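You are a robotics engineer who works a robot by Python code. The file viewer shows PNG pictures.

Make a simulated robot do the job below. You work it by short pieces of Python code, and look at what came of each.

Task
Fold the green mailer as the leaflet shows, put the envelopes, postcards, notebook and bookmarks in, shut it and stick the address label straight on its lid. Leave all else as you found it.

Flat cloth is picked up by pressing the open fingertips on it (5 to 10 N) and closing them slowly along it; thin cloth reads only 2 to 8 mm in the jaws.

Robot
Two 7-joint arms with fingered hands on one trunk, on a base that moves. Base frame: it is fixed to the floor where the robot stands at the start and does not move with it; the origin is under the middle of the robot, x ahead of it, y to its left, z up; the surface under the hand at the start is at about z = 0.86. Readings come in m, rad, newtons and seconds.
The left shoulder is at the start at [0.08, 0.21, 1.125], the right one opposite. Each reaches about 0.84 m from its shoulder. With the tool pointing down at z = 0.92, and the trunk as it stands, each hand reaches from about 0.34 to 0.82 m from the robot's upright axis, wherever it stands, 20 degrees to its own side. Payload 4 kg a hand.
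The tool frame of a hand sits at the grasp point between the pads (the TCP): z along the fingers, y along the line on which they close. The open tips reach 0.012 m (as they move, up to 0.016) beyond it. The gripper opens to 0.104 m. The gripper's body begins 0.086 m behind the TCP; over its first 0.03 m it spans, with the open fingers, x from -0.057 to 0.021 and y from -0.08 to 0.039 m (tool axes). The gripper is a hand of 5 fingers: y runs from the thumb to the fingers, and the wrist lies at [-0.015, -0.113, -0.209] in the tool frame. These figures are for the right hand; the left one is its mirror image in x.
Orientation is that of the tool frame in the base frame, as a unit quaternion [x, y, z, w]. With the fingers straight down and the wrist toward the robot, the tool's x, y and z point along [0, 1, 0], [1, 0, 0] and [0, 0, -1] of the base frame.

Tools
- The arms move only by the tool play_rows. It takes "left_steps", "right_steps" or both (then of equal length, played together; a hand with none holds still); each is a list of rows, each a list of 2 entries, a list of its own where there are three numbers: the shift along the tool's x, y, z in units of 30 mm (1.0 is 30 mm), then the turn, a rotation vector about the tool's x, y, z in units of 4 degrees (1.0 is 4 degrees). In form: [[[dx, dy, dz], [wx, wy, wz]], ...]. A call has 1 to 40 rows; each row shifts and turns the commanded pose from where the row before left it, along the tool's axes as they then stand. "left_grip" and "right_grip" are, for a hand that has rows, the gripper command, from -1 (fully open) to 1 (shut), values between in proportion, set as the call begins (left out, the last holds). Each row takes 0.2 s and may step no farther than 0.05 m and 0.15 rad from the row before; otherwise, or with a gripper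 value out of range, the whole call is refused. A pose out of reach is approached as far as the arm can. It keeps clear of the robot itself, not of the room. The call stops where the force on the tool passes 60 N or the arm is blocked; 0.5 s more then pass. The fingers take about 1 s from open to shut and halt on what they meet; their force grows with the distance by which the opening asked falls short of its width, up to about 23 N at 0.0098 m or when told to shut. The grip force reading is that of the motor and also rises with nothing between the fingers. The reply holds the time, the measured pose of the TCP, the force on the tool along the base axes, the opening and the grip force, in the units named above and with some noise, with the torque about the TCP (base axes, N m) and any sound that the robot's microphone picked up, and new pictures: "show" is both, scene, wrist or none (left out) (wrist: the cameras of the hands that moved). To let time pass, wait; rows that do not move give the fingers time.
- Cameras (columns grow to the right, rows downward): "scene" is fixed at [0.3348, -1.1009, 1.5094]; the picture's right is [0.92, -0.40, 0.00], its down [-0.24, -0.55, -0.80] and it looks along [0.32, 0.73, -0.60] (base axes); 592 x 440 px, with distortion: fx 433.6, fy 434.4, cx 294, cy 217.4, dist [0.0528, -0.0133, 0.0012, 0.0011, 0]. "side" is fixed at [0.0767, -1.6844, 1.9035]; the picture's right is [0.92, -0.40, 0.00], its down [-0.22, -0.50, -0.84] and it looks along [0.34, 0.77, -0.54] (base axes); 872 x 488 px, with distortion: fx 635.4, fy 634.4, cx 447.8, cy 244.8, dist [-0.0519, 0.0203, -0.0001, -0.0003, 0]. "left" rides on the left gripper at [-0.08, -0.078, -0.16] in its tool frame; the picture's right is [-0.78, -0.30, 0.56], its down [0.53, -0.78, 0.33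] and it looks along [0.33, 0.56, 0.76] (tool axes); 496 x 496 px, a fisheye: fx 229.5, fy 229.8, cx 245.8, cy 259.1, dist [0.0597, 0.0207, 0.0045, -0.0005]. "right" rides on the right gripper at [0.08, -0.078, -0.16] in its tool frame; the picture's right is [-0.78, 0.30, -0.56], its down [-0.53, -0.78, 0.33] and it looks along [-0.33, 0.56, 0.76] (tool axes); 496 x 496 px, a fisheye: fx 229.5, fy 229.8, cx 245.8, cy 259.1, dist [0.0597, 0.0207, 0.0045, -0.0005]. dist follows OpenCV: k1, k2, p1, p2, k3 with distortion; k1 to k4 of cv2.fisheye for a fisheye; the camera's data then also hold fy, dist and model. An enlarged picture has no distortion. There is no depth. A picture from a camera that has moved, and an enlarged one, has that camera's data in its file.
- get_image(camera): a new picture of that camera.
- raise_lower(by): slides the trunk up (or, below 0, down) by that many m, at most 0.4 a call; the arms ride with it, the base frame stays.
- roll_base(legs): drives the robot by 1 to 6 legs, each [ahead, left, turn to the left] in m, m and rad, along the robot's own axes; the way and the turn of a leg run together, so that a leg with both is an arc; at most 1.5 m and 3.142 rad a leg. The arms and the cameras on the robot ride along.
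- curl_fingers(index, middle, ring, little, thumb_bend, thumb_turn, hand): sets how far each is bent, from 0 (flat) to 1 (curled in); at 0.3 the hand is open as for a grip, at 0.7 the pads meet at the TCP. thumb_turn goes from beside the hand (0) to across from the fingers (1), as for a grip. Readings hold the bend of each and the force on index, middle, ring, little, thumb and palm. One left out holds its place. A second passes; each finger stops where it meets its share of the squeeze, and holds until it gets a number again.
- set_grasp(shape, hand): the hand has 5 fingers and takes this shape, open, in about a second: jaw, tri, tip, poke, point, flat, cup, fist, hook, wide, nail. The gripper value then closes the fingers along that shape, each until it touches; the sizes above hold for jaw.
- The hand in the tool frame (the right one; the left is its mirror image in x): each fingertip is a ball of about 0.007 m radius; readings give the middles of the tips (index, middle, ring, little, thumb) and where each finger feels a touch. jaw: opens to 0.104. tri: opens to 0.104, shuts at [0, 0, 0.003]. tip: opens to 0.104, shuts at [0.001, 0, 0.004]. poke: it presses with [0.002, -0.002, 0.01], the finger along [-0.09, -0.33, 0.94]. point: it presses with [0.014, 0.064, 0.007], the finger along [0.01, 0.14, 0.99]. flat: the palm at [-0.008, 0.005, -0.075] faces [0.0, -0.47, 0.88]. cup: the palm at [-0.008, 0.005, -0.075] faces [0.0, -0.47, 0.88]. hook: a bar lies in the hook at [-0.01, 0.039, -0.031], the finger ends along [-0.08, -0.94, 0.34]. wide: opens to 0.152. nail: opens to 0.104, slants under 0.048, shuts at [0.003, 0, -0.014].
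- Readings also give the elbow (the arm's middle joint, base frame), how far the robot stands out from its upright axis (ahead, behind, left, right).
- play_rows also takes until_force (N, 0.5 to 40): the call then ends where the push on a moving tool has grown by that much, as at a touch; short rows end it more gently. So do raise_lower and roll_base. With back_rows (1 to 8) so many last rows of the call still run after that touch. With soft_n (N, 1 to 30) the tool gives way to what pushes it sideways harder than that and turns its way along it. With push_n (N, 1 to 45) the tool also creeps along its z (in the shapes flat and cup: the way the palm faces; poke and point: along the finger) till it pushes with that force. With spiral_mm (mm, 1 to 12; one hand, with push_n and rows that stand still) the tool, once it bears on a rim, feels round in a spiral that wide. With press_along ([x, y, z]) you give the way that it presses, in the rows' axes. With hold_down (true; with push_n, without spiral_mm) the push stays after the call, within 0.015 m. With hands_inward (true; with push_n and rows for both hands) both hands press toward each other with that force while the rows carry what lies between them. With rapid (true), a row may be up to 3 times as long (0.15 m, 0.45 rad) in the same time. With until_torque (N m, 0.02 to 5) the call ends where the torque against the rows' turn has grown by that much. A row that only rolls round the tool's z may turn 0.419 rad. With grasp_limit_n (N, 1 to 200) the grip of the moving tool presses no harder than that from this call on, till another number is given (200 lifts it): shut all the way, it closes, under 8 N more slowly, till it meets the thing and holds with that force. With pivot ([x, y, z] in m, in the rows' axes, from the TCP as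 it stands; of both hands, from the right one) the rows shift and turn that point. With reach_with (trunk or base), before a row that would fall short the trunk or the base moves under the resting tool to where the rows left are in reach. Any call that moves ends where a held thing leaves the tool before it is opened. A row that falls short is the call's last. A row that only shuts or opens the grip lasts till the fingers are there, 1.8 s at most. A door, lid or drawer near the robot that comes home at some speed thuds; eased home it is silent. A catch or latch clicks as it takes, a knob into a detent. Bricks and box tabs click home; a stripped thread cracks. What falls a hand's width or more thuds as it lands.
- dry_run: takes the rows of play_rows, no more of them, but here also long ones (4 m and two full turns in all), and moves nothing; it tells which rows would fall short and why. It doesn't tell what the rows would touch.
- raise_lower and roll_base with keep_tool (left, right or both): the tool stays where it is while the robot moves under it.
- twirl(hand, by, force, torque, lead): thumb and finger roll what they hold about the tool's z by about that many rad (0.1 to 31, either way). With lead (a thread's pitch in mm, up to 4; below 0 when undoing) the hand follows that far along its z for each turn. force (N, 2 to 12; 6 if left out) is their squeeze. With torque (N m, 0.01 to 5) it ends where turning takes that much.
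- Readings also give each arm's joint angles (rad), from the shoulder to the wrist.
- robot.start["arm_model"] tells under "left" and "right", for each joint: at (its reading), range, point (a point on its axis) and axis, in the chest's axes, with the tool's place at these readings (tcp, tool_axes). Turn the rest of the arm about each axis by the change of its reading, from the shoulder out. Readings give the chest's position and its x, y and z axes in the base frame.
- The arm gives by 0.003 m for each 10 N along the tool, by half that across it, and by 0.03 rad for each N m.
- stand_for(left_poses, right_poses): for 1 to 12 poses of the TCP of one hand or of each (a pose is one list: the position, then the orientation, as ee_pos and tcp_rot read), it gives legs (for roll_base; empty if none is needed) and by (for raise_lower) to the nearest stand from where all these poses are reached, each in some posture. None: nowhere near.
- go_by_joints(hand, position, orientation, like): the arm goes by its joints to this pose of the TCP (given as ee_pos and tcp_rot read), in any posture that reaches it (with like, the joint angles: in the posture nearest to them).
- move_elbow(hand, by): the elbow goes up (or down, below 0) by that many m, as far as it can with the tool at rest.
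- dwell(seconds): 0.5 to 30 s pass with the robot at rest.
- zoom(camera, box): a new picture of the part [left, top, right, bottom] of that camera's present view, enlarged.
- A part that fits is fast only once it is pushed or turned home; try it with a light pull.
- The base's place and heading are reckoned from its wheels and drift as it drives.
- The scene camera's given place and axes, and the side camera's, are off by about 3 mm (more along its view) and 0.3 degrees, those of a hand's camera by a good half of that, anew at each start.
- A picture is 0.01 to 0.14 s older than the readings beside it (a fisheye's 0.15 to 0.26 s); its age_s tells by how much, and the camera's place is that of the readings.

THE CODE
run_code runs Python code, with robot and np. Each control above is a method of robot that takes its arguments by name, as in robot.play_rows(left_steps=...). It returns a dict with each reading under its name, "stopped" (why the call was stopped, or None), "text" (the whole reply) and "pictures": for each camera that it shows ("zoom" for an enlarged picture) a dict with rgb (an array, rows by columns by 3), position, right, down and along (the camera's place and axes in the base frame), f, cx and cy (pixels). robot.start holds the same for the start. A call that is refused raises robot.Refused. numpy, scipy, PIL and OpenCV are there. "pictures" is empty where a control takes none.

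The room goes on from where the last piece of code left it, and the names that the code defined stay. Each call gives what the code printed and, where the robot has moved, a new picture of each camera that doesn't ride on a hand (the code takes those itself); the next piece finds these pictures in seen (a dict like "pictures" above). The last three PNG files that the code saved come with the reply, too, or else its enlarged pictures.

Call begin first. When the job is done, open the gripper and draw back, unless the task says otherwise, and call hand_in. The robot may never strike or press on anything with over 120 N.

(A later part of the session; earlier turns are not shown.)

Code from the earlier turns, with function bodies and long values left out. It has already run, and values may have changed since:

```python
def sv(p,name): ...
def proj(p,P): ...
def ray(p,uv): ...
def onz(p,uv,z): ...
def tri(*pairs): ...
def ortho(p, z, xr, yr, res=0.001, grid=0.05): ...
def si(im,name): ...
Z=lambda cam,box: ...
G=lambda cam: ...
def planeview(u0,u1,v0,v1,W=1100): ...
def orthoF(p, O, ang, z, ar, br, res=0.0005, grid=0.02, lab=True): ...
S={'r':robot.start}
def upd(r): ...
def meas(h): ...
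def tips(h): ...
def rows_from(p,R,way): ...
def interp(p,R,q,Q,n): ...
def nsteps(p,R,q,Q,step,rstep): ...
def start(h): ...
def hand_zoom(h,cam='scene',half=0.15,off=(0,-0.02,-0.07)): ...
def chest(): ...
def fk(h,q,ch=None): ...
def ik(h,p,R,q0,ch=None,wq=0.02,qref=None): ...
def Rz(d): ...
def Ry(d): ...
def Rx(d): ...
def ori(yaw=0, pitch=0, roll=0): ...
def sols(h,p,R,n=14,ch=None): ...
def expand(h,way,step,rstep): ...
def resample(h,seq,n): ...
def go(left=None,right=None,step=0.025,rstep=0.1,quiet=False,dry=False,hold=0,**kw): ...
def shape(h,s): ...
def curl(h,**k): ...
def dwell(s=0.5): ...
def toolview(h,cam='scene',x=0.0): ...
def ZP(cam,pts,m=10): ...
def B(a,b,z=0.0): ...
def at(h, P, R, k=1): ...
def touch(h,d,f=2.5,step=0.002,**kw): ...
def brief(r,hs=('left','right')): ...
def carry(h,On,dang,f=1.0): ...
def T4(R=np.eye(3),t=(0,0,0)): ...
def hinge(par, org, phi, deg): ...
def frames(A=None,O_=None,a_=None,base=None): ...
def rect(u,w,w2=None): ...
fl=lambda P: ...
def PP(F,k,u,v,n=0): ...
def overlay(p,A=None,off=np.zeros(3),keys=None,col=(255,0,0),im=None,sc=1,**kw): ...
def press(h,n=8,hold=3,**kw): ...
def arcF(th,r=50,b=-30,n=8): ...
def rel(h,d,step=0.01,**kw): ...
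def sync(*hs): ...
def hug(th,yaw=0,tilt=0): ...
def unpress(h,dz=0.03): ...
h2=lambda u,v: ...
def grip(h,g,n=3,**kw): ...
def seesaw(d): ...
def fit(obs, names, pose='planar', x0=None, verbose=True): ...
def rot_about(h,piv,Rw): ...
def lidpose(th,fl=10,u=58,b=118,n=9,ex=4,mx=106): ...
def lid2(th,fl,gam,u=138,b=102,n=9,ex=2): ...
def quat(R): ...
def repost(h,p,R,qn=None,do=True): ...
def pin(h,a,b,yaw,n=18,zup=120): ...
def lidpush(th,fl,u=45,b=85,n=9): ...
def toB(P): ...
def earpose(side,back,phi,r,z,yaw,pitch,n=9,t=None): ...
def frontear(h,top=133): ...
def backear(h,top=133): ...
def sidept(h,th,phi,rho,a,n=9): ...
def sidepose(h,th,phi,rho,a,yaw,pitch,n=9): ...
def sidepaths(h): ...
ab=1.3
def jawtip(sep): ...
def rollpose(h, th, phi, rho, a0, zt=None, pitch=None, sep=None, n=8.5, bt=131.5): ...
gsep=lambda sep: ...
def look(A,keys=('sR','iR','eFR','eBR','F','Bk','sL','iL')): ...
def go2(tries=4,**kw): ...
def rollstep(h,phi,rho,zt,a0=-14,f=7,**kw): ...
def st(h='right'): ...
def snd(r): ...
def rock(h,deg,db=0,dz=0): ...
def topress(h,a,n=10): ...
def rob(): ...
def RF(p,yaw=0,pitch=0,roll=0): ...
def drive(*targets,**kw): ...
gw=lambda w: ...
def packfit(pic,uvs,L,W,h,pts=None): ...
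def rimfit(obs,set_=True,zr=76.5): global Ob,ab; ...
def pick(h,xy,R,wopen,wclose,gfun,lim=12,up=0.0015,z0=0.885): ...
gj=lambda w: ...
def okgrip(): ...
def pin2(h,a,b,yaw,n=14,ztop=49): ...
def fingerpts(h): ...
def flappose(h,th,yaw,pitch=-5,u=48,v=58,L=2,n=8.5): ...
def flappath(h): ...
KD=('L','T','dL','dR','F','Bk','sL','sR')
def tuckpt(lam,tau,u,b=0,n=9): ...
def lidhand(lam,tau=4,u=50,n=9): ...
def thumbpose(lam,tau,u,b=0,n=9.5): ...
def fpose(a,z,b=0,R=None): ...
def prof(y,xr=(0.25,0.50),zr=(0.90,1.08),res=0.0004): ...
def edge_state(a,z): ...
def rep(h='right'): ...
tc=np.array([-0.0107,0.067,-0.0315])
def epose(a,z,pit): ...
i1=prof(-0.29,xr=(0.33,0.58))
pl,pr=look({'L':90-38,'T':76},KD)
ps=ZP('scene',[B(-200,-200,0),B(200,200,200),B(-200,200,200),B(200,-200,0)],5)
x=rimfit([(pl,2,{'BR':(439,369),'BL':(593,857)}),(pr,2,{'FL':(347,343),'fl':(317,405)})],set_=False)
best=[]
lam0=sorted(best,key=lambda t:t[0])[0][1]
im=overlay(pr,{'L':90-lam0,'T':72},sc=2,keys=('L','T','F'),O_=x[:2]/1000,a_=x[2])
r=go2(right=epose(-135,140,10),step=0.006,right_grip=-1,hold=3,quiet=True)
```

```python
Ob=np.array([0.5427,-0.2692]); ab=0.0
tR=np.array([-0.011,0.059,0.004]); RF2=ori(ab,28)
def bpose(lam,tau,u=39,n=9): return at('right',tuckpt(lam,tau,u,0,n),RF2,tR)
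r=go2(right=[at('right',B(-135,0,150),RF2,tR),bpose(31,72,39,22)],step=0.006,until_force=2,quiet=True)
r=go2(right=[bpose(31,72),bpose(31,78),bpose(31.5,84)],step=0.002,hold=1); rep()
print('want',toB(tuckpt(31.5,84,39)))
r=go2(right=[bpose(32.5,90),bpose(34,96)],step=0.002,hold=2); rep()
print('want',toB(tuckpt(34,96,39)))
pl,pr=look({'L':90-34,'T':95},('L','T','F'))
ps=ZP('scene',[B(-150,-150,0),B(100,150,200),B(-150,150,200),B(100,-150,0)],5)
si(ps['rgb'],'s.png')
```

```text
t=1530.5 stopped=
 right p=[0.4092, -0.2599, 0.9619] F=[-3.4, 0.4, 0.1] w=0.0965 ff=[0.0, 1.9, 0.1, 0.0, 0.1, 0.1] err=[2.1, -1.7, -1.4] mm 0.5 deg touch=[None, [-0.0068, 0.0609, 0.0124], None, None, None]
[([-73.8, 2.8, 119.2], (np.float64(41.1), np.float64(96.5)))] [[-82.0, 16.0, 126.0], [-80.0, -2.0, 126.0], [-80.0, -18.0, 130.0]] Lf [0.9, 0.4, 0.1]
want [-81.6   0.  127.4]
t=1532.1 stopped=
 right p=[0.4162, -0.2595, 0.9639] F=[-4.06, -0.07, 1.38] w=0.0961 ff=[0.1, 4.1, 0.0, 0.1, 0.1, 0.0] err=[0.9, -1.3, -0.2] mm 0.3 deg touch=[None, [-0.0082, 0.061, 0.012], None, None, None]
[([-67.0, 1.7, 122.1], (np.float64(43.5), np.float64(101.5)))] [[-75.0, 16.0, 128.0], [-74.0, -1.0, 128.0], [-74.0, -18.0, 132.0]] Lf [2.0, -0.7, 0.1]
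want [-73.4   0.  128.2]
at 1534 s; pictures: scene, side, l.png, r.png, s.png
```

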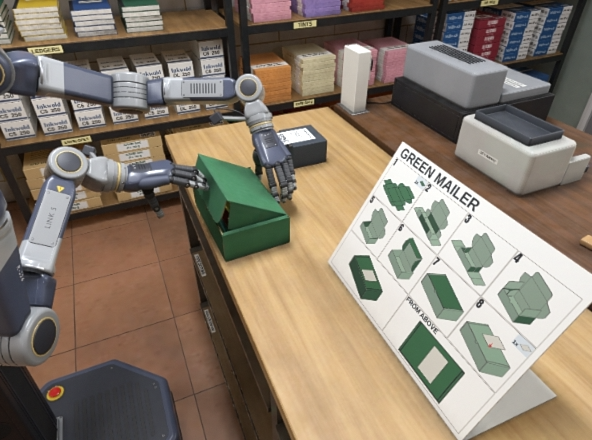

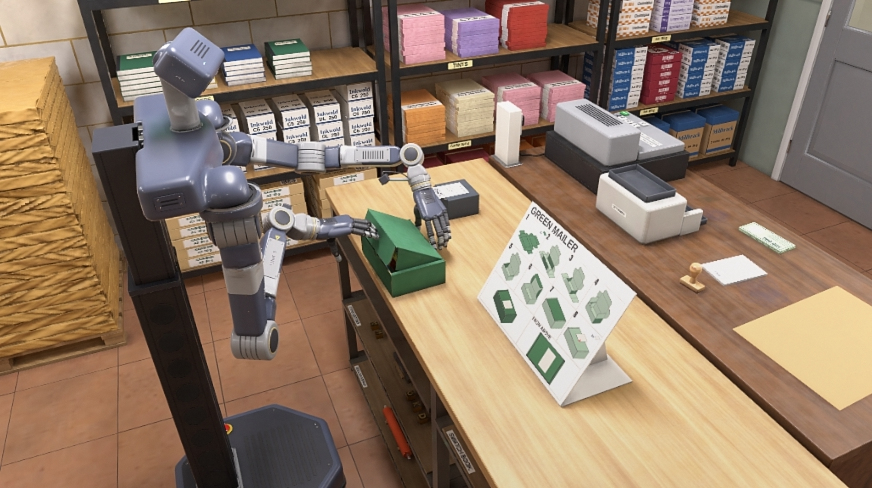

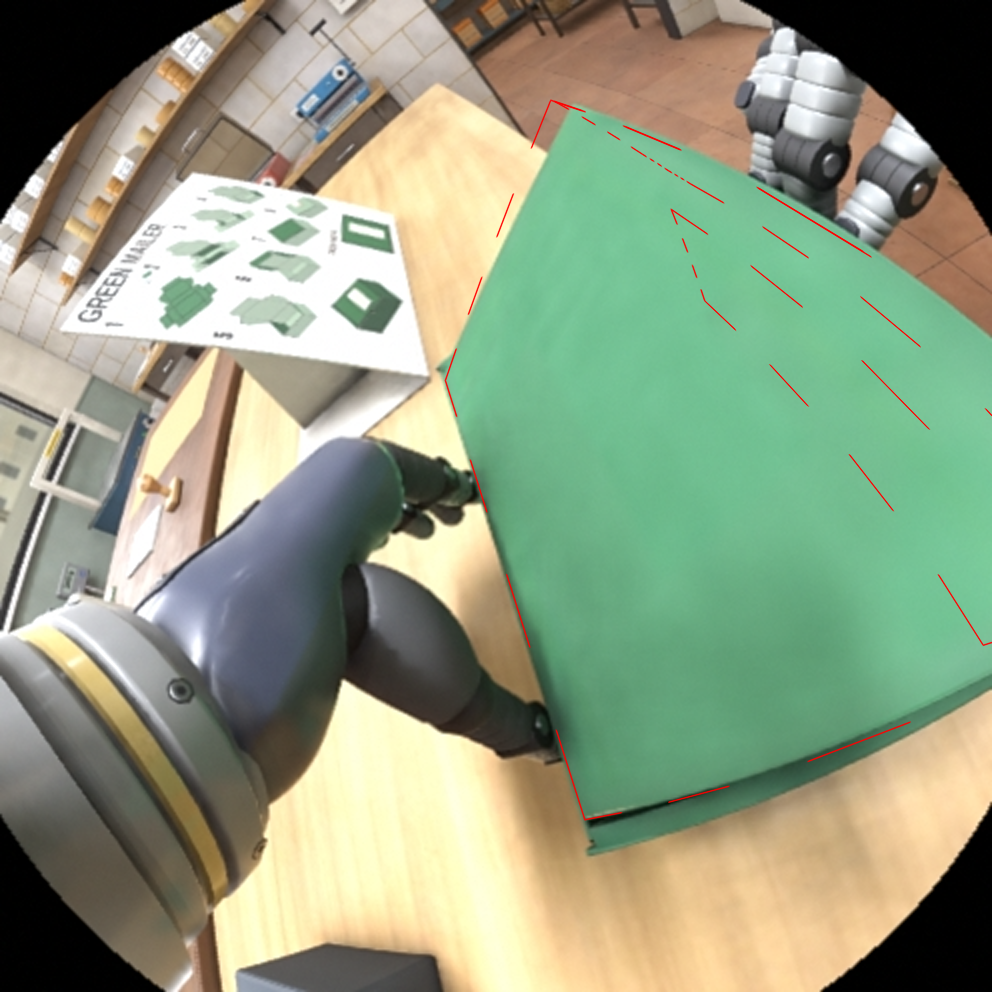

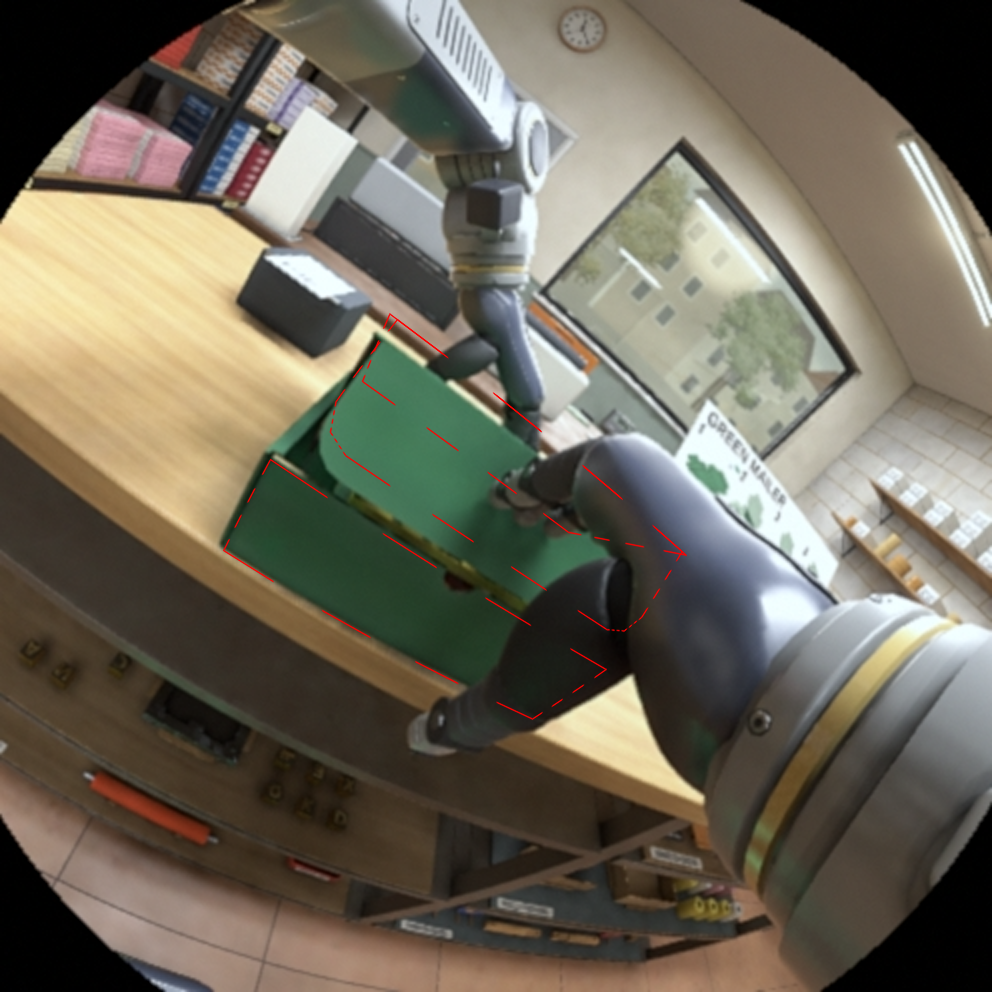

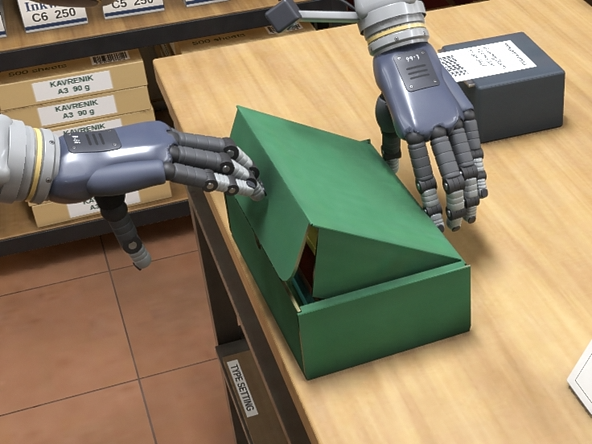

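```python
print('model',toB(tuckpt(30,95,31)))
r=go2(right=[bpose(31,101,31),bpose(32,108,31)],step=0.0015,hold=2); rep()
print('want',toB(tuckpt(32,108,31)), toB(tuckpt(32,108,67,0,0)))
pl,pr=look({'L':90-31.5,'T':106},('L','T','F'))
ps=ZP('scene',[B(-110,-150,30),B(0,0,160),B(-110,0,160),B(0,-150,30)],3)
si(ps['rgb'],'s.png')
```

```text
model [-74.    0.  125.2]
t=1537.7 stopped=
 right p=[0.4223, -0.2591, 0.9618] F=[-5.39, 0.07, 2.23] w=0.0961 ff=[0.0, 5.6, 0.0, 0.0, 0.1, 0.0] err=[-0.1, -0.9, -0.1] mm 0.4 deg touch=[None, [-0.0076, 0.0618, 0.0105], None, None, None]
[([-60.9, 2.7, 121.7], (np.float64(44.6), np.float64(106.7)))] [[-69.0, 16.0, 126.0], [-66.0, -1.0, 126.0], [-68.0, -17.0, 130.0]] Lf [4.2, 0.2, 0.0]
want [-66.3   0.  126.1] [-66.3   0.   89. ]
at 1540 s; pictures: scene, side, l.png, r.png, s.png
```

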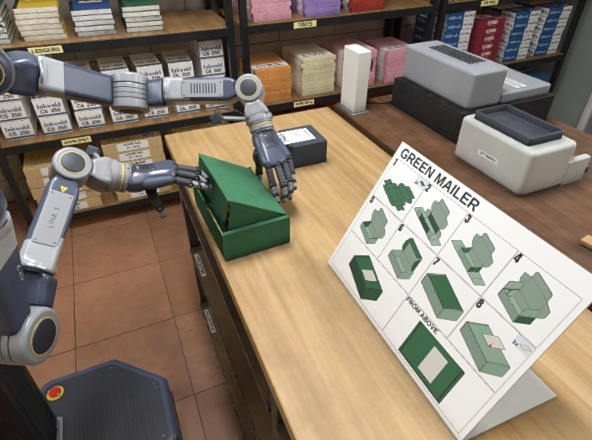

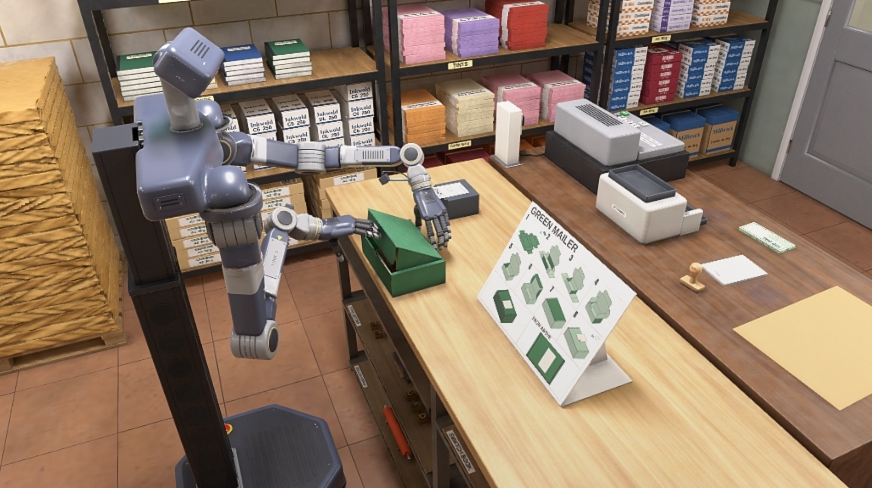

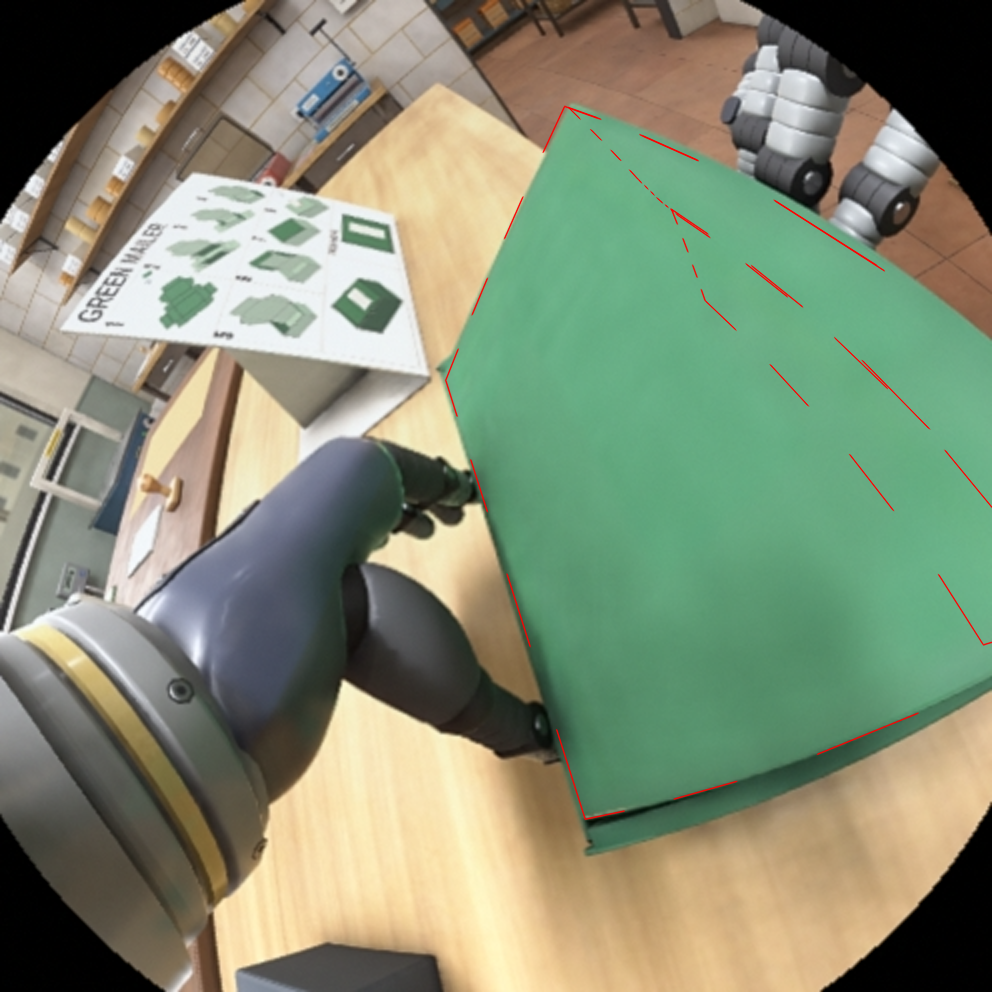

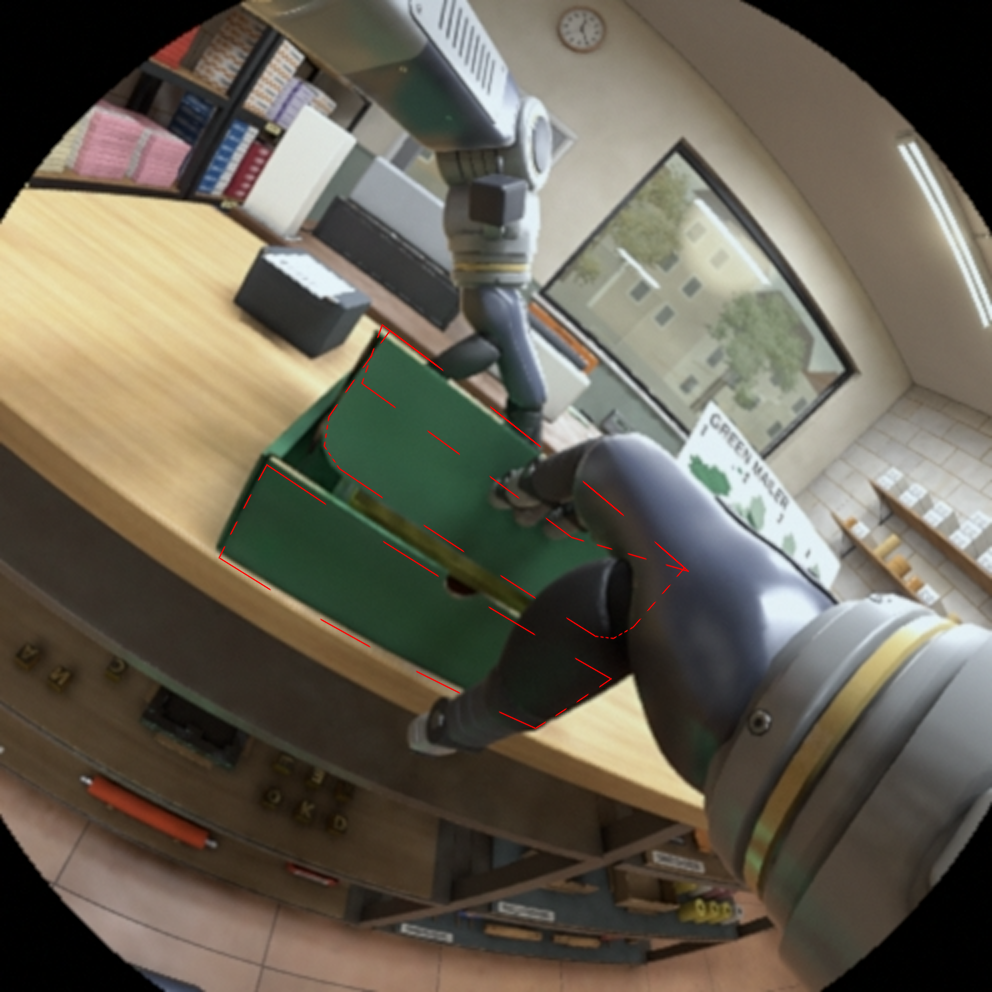

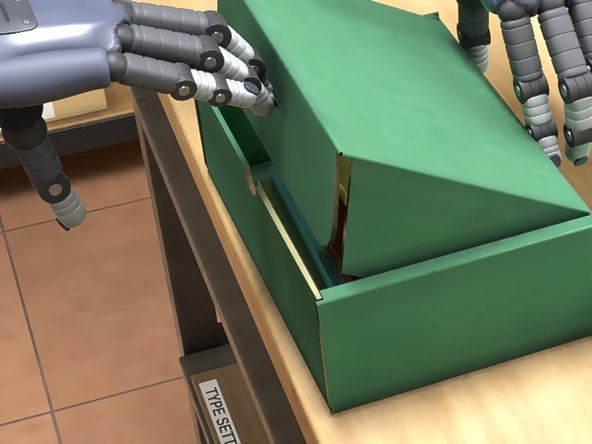

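```python
r=go2(right=[bpose(29,108,31),bpose(26,107.5,31),bpose(23,107,31)],step=0.002,hold=1,until_force=4); rep()
if not r['stopped']:
    r=go2(right=[bpose(20,105,31),bpose(17,102,31)],step=0.002,hold=1,until_force=4); rep()
pl,pr=look({'L':90-17,'T':101},('L','T','F'))
ps=ZP('scene',[B(-110,-150,30),B(0,0,160),B(-110,0,160),B(0,-150,30)],3)
si(ps['rgb'],'s.png')
```

```text
t=1544.7 stopped=
 right p=[0.4168, -0.2586, 0.939] F=[-4.3, 1.3, 1.7] w=0.0964 ff=[0.1, 4.4, 0.1, 0.0, 0.1, 0.0] err=[1.3, -0.4, 0.1] mm 0.4 deg touch=[None, [-0.0096, 0.0654, 0.0062], None, None, None]
[([-65.3, 1.4, 104.4], (np.float64(37.6), np.float64(106.9)))] [[-74.0, 17.0, 104.0], [-71.0, -1.0, 103.0], [-73.0, -16.0, 107.0]] Lf [3.2, 0.4, 0.1]
t=1546.7 stopped=
 right p=[0.4112, -0.2584, 0.9242] F=[-4.0, 0.5, -0.3] w=0.0964 ff=[0.0, 3.0, 0.0, 0.1, 0.0, 0.1] err=[0.5, -0.2, 0.3] mm 0.5 deg touch=[None, [-0.0099, 0.066, 0.0067], None, None, None]
[([-70.0, 1.3, 89.3], (np.float64(31.3), np.float64(104.8)))] [[-80.0, 17.0, 89.0], [-77.0, -0.0, 88.0], [-78.0, -16.0, 92.0]] Lf [3.2, -1.0, -0.3]
at 1548 s; pictures: scene, side, l.png, r.png, s.png
```

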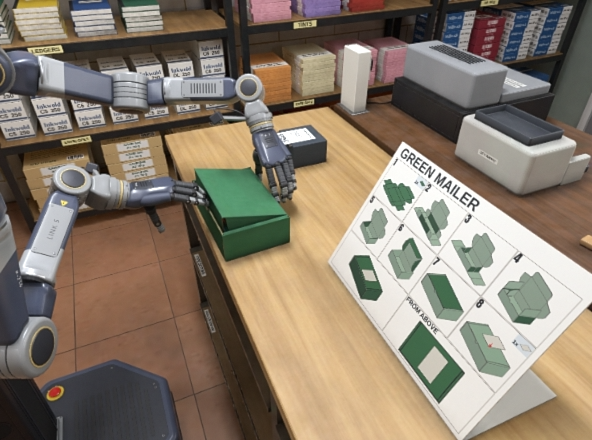

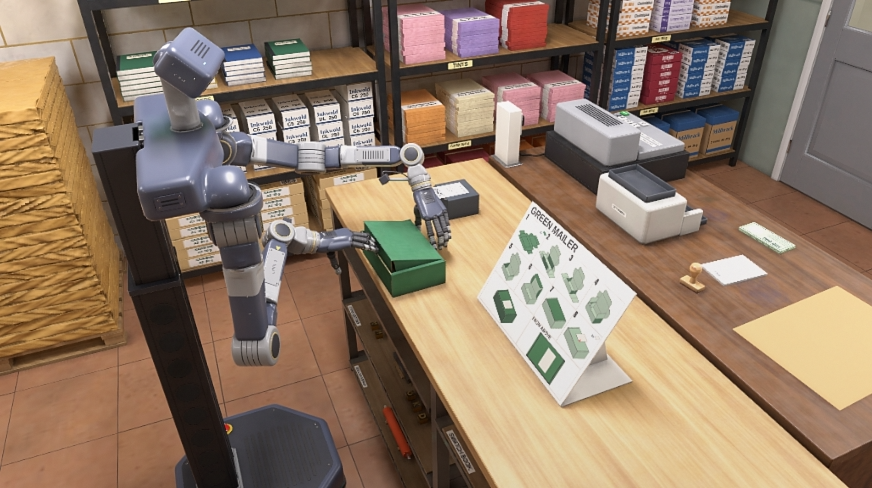

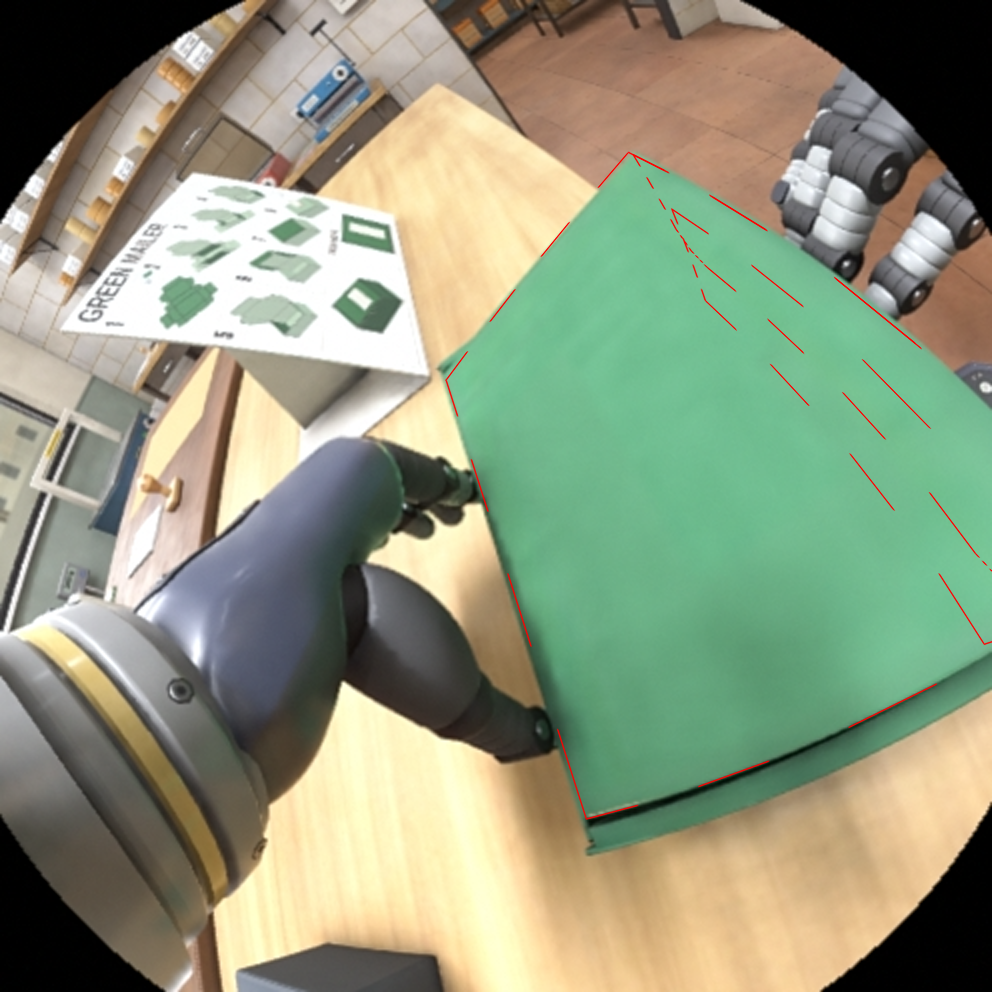

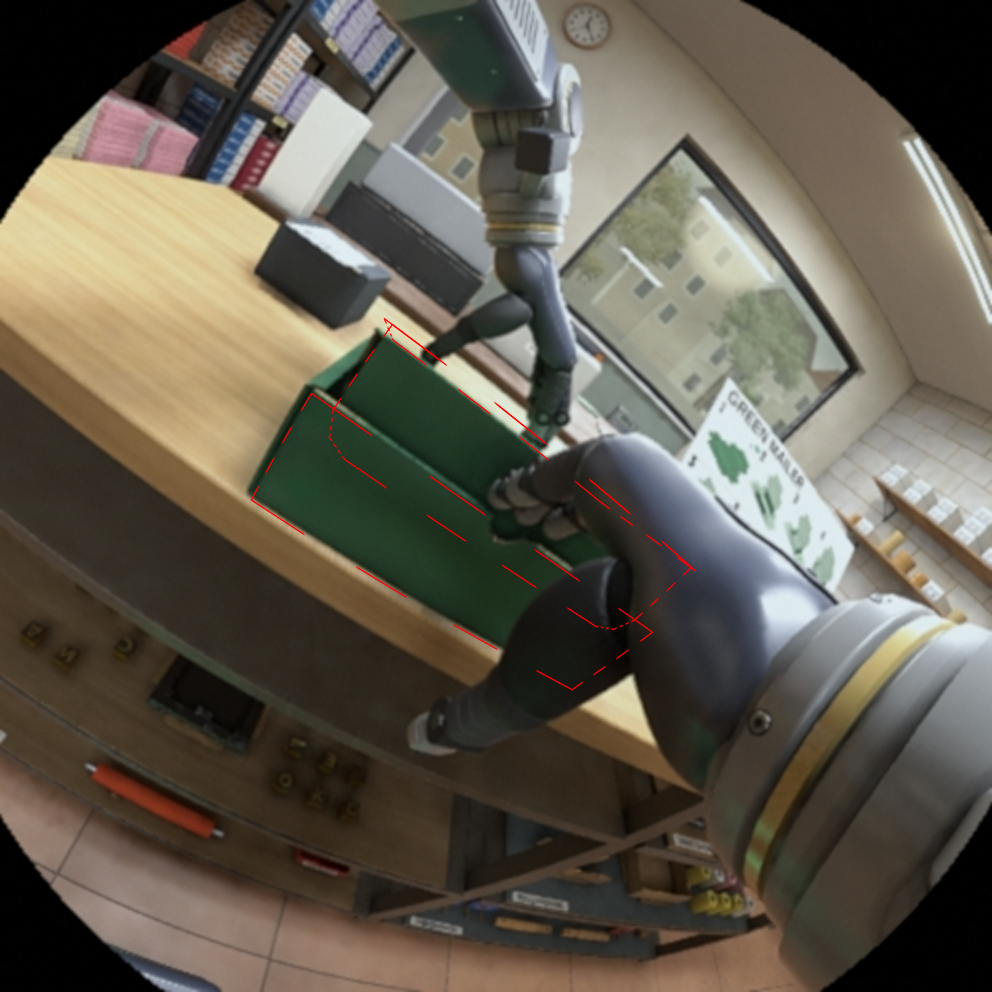

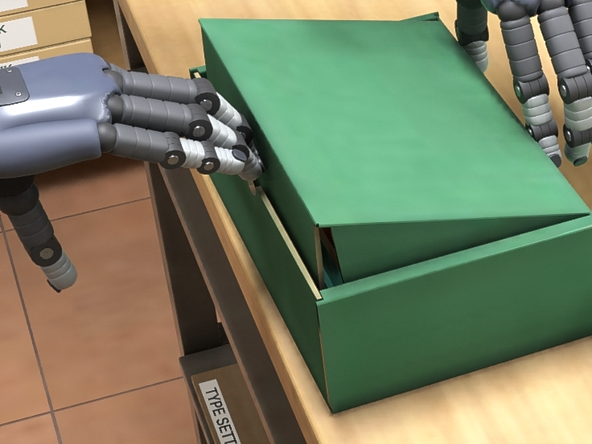

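```python
def fp(a,z,b=0,R=None): return at('right',B(a,b,z),RF2 if R is None else R,tR)
r=go2(right=[fp(-98,90)],step=0.003,hold=2); 
pr=G('right'); si(overlay(pr,{'L':90-16,'T':97},sc=2,keys=('L','T','F')),'r0.png')
r=go2(right=[fp(-98,150),fp(-52,150)],step=0.008,until_force=2,quiet=True)
ps=ZP('scene',[B(-110,-150,30),B(0,0,160),B(-110,0,160),B(0,-150,30)],3)
si(ps['rgb'],'s.png')
```

```text
t=1551.9 stopped=
 right p=[0.3934, -0.2601, 0.9244] F=[-0.42, 0.39, 0.36] w=0.0956 ff=[0.0, 0.1, 0.1, 0.0, 0.0, 0.0] err=[2.7, -1.9, -1.4] mm 0.4 deg
at 1558 s; pictures: scene, side, r0.png, s.png
```

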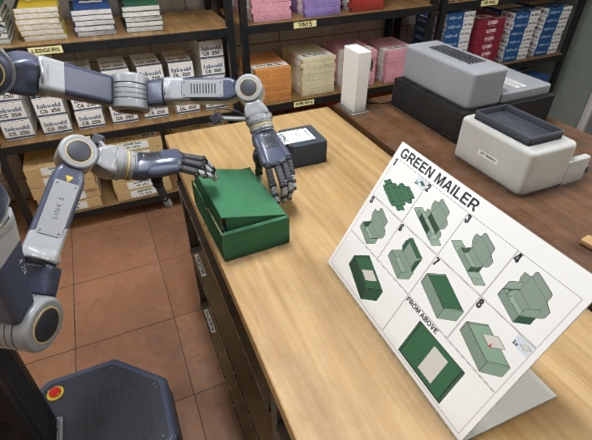

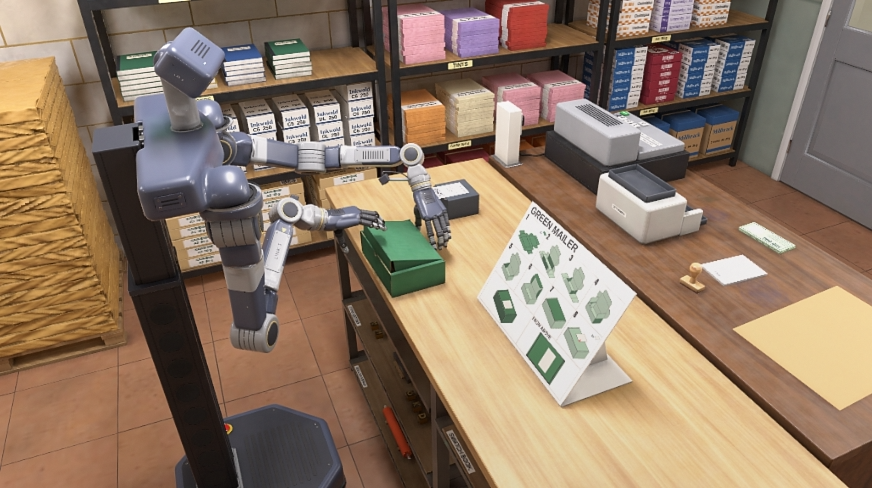

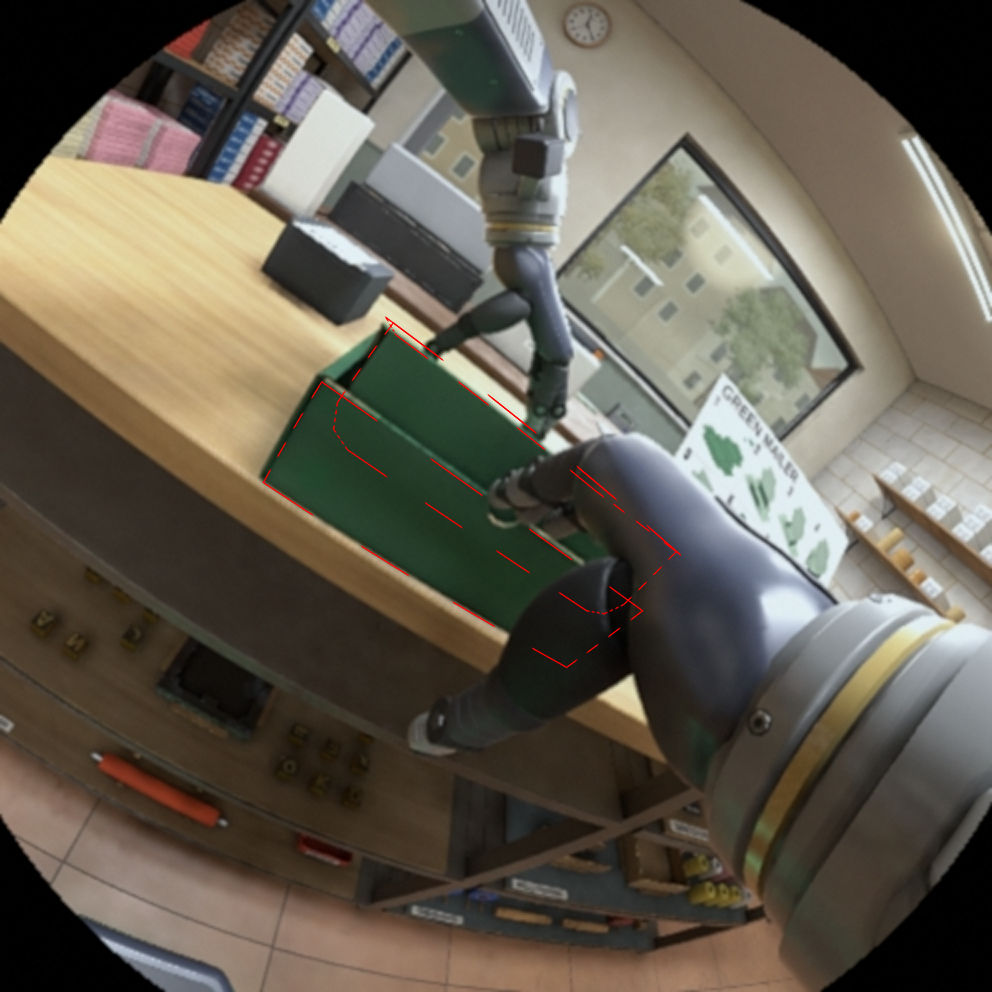

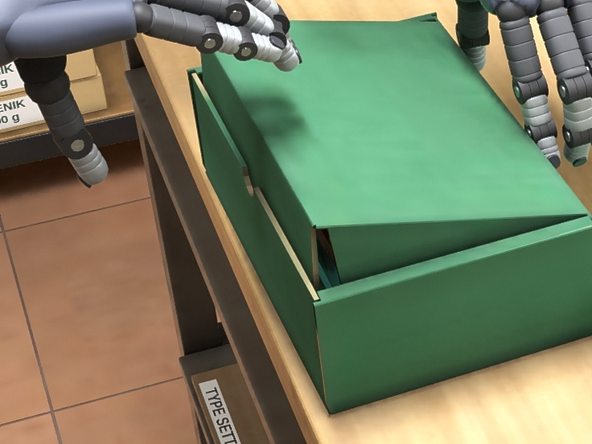

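```python
def lp(lam,u=130,n=9): 
    l=np.radians(lam); return fp(78-u*np.cos(l)+n*np.sin(l),75+u*np.sin(l)+n*np.cos(l))
r=go2(right=[lp(20)],step=0.005,until_force=3,quiet=True)
for l in ((14,10),(7,4)):
    r=go2(right=[lp(x) for x in l],step=0.002,until_force=6); rep()
    if r['stopped']: break
if not r['stopped']:
    r=go(right=[lp(1),lp(-3)],step=0.001,until_force=5); rep(); snd(r)
ps=ZP('scene',[B(-110,-150,30),B(0,0,160),B(-110,0,160),B(0,-150,30)],3)
si(ps['rgb'],'s.png')
```

```text
t=1563.8 stopped=
 right p=[0.4419, -0.2586, 0.9407] F=[0.9, -0.6, 0.3] w=0.0956 ff=[0.9, 0.2, 0.0, 0.1, 0.0, 0.1] err=[1.6, -0.4, -1.6] mm 0.4 deg touch=[[0.0059, 0.0535, 0.0076], None, None, None, None]
[([-50.0, 16.8, 98.9], (np.float64(36.8), np.float64(120.7)))] [[-48.0, 17.0, 105.0], [-46.0, -0.0, 105.0], [-48.0, -16.0, 109.0]] Lf [0.4, -0.3, 0.9]
t=1566.0 stopped=
 right p=[0.4396, -0.2598, 0.9286] F=[0.4, -0.9, 3.0] w=0.0970 ff=[0.7, 1.8, 0.0, 0.0, 0.1, 0.0] err=[1.9, -1.6, -0.3] mm 0.4 deg touch=[[0.0066, 0.0548, 0.0083], [-0.0111, 0.0559, 0.0084], None, None, None]
[([-50.9, 16.3, 87.0], (np.float64(31.5), np.float64(121.4))), ([-49.8, -1.4, 87.6], (np.float64(31.8), np.float64(122.3)))] [[-50.0, 16.0, 94.0], [-50.0, -1.0, 93.0], [-50.0, -18.0, 97.0]] Lf [1.5, 0.6, 0.7]
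t=1569.6 stopped=
 right p=[0.4384, -0.2602, 0.9137] F=[0.7, 0.0, 2.0] w=0.0947 ff=[0.4, 2.0, 0.1, 0.0, 0.1, 0.0] err=[2.0, -2.0, 0.7] mm 0.3 deg touch=[[0.0061, 0.056, 0.0083], [-0.011, 0.0576, 0.0082], None, None, None]
[([-51.0, 15.3, 72.7], (np.float64(25.2), np.float64(121.7))), ([-49.6, -1.8, 73.6], (np.float64(25.5), np.float64(123.0)))] [[-51.0, 15.0, 79.0], [-51.0, -2.0, 78.0], [-51.0, -18.0, 82.0]] Lf [0.3, 1.3, -0.4]
at 1570 s; pictures: scene, side, s.png
```

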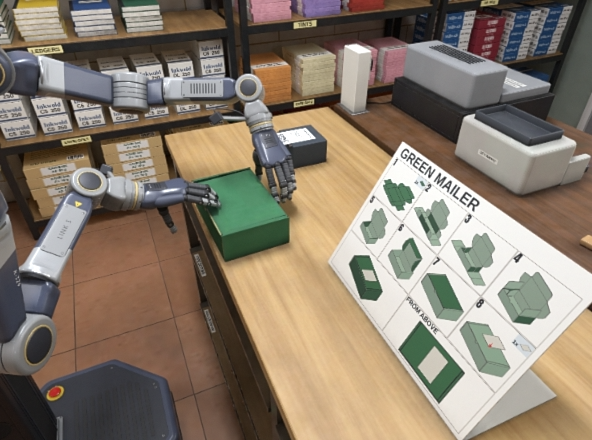

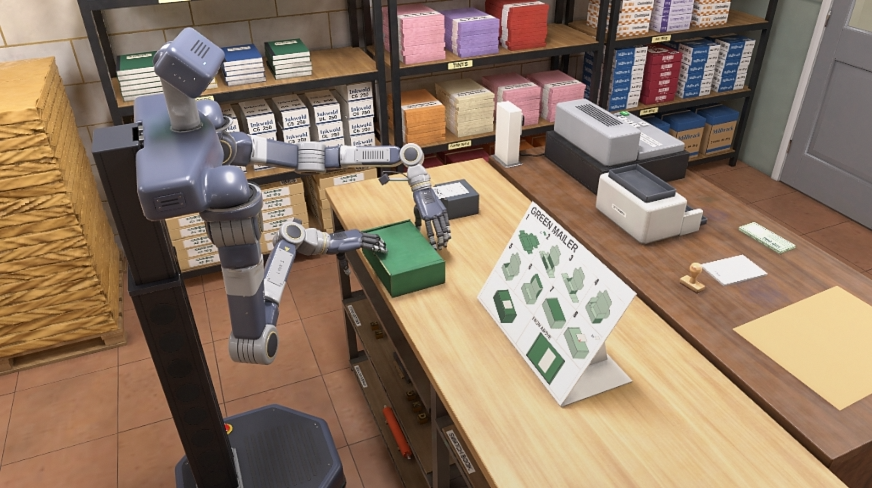

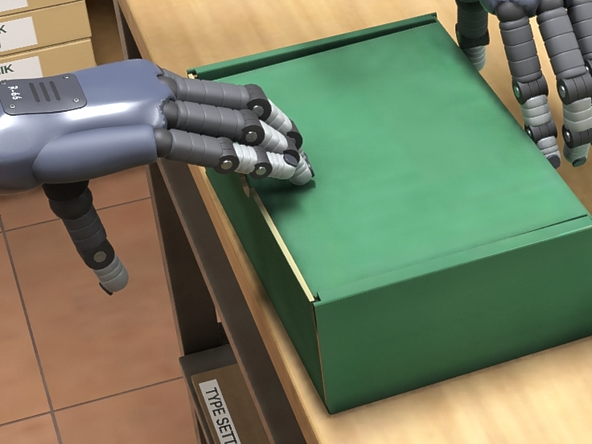

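```python
r=dwell(8); brief(r)
r=go2(right=[fp(-55,100)],step=0.003,quiet=True)
sync('left'); p,R=start('left')
r=go2(left=[(p+[0.012,0,0],R),(p+[0.015,0,0.03],R),(p+[0.015,0.0,0.10],R)],right=[fp(-100,190)],step=0.008,quiet=True)
r=dwell(5)
ps=ZP('scene',[B(-110,-150,0),B(100,150,100),B(-110,150,100),B(100,-150,0)],3)
si(ps['rgb'],'s.png')
pl,pr=look({'L':90,'T':90},('L','F','sL','sR'))
```

```text
t=1579.7 stopped=
 left p=[0.632, -0.2474, 0.9233] F=[0.38, -0.03, 0.16] w=0.0984 ff=[0.4, 0.0, 0.0, 0.1, 0.0, 0.0] err=[1.8, -0.2, 0.3] mm 0.4 deg touch=[[-0.0143, 0.0534, -0.0095], None, None, None, None]
 right p=[0.4381, -0.2587, 0.9145] F=[2.24, 0.11, 5.23] w=0.0943 ff=[5.4, 0.1, 0.0, 0.1, 0.0, 0.1] err=[1.7, -0.5, 1.5] mm 0.4 deg touch=[[0.0057, 0.0522, 0.0083], None, None, None, None]
at 1591 s; pictures: scene, side, s.png, l.png, r.png
```

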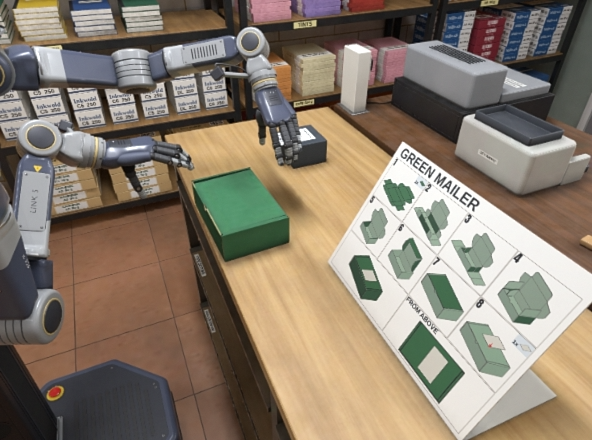

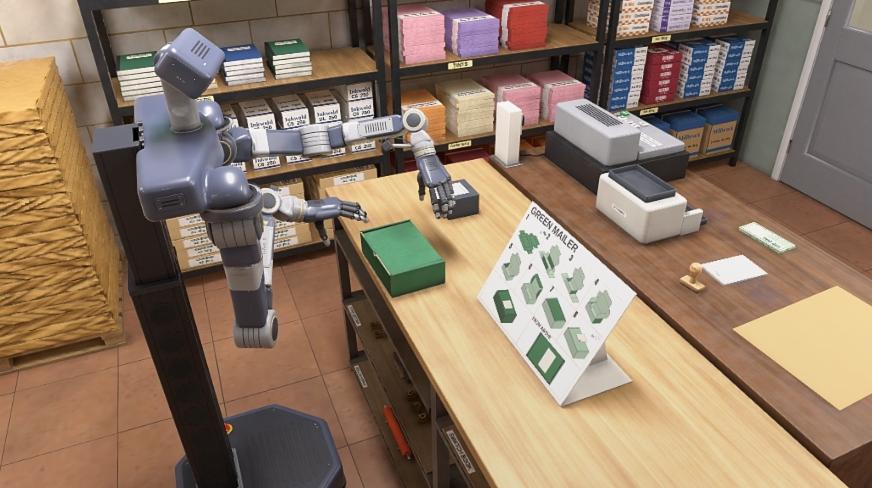

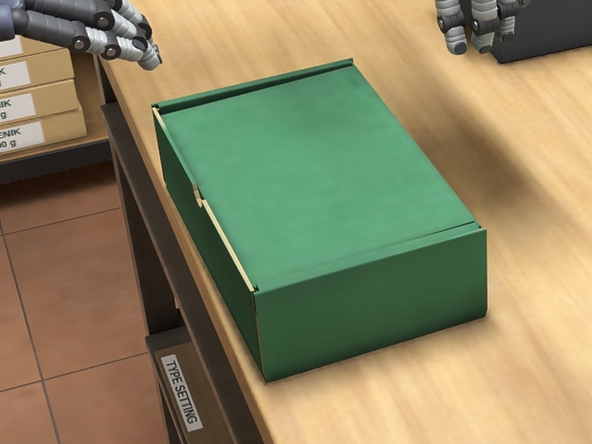

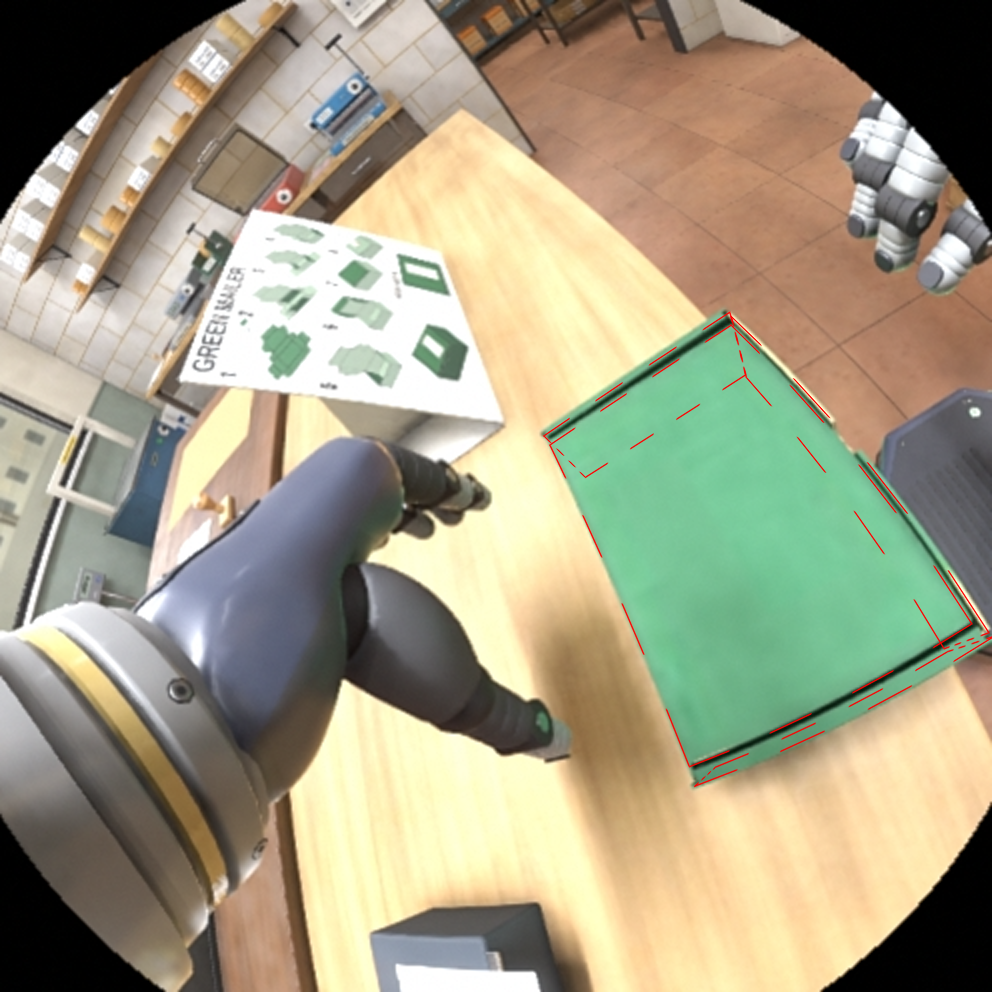

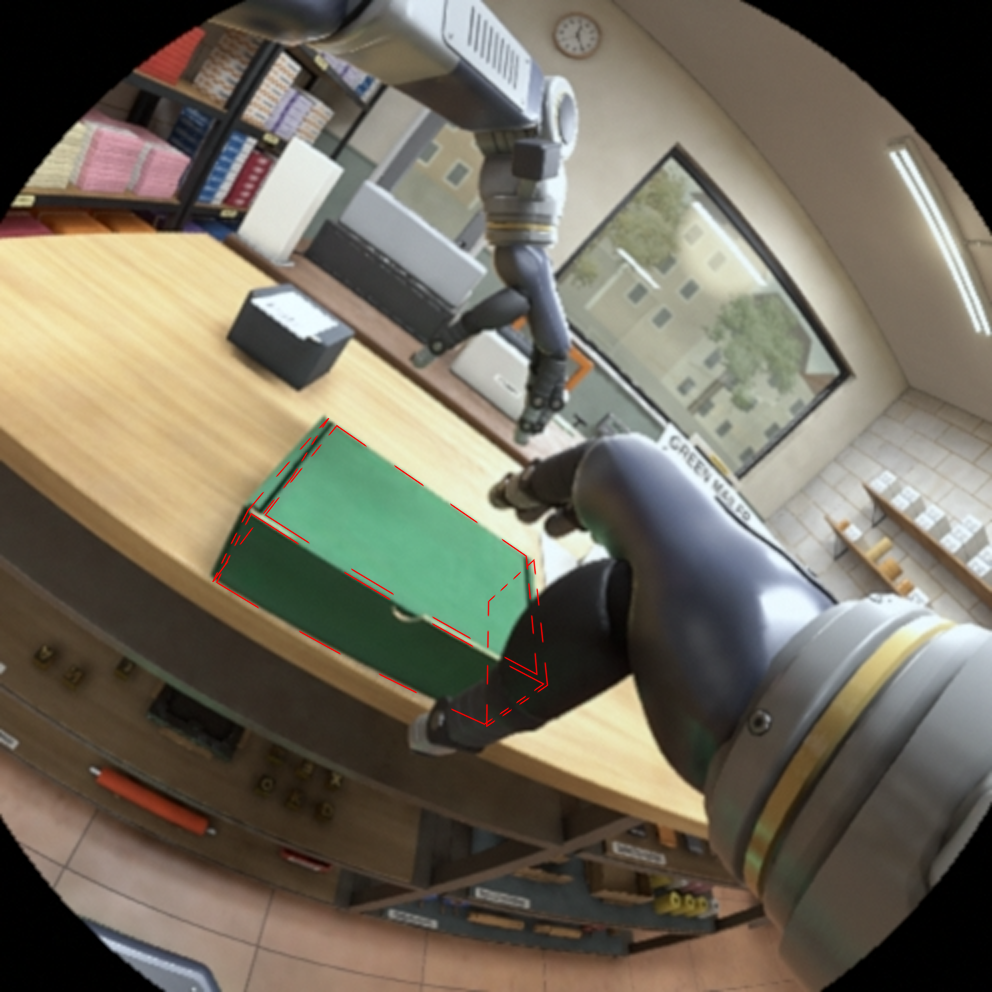

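```python
z1=Z('scene',[385,295,500,425]); si(z1['rgb'],'a.png')
z2=Z('scene',[495,295,570,390]); si(z2['rgb'],'b.png')
z3=Z('scene',[262,112,342,177]); si(z3['rgb'],'c.png')
```

```text
at 1594 s; pictures: a.png, b.png, c.png
```

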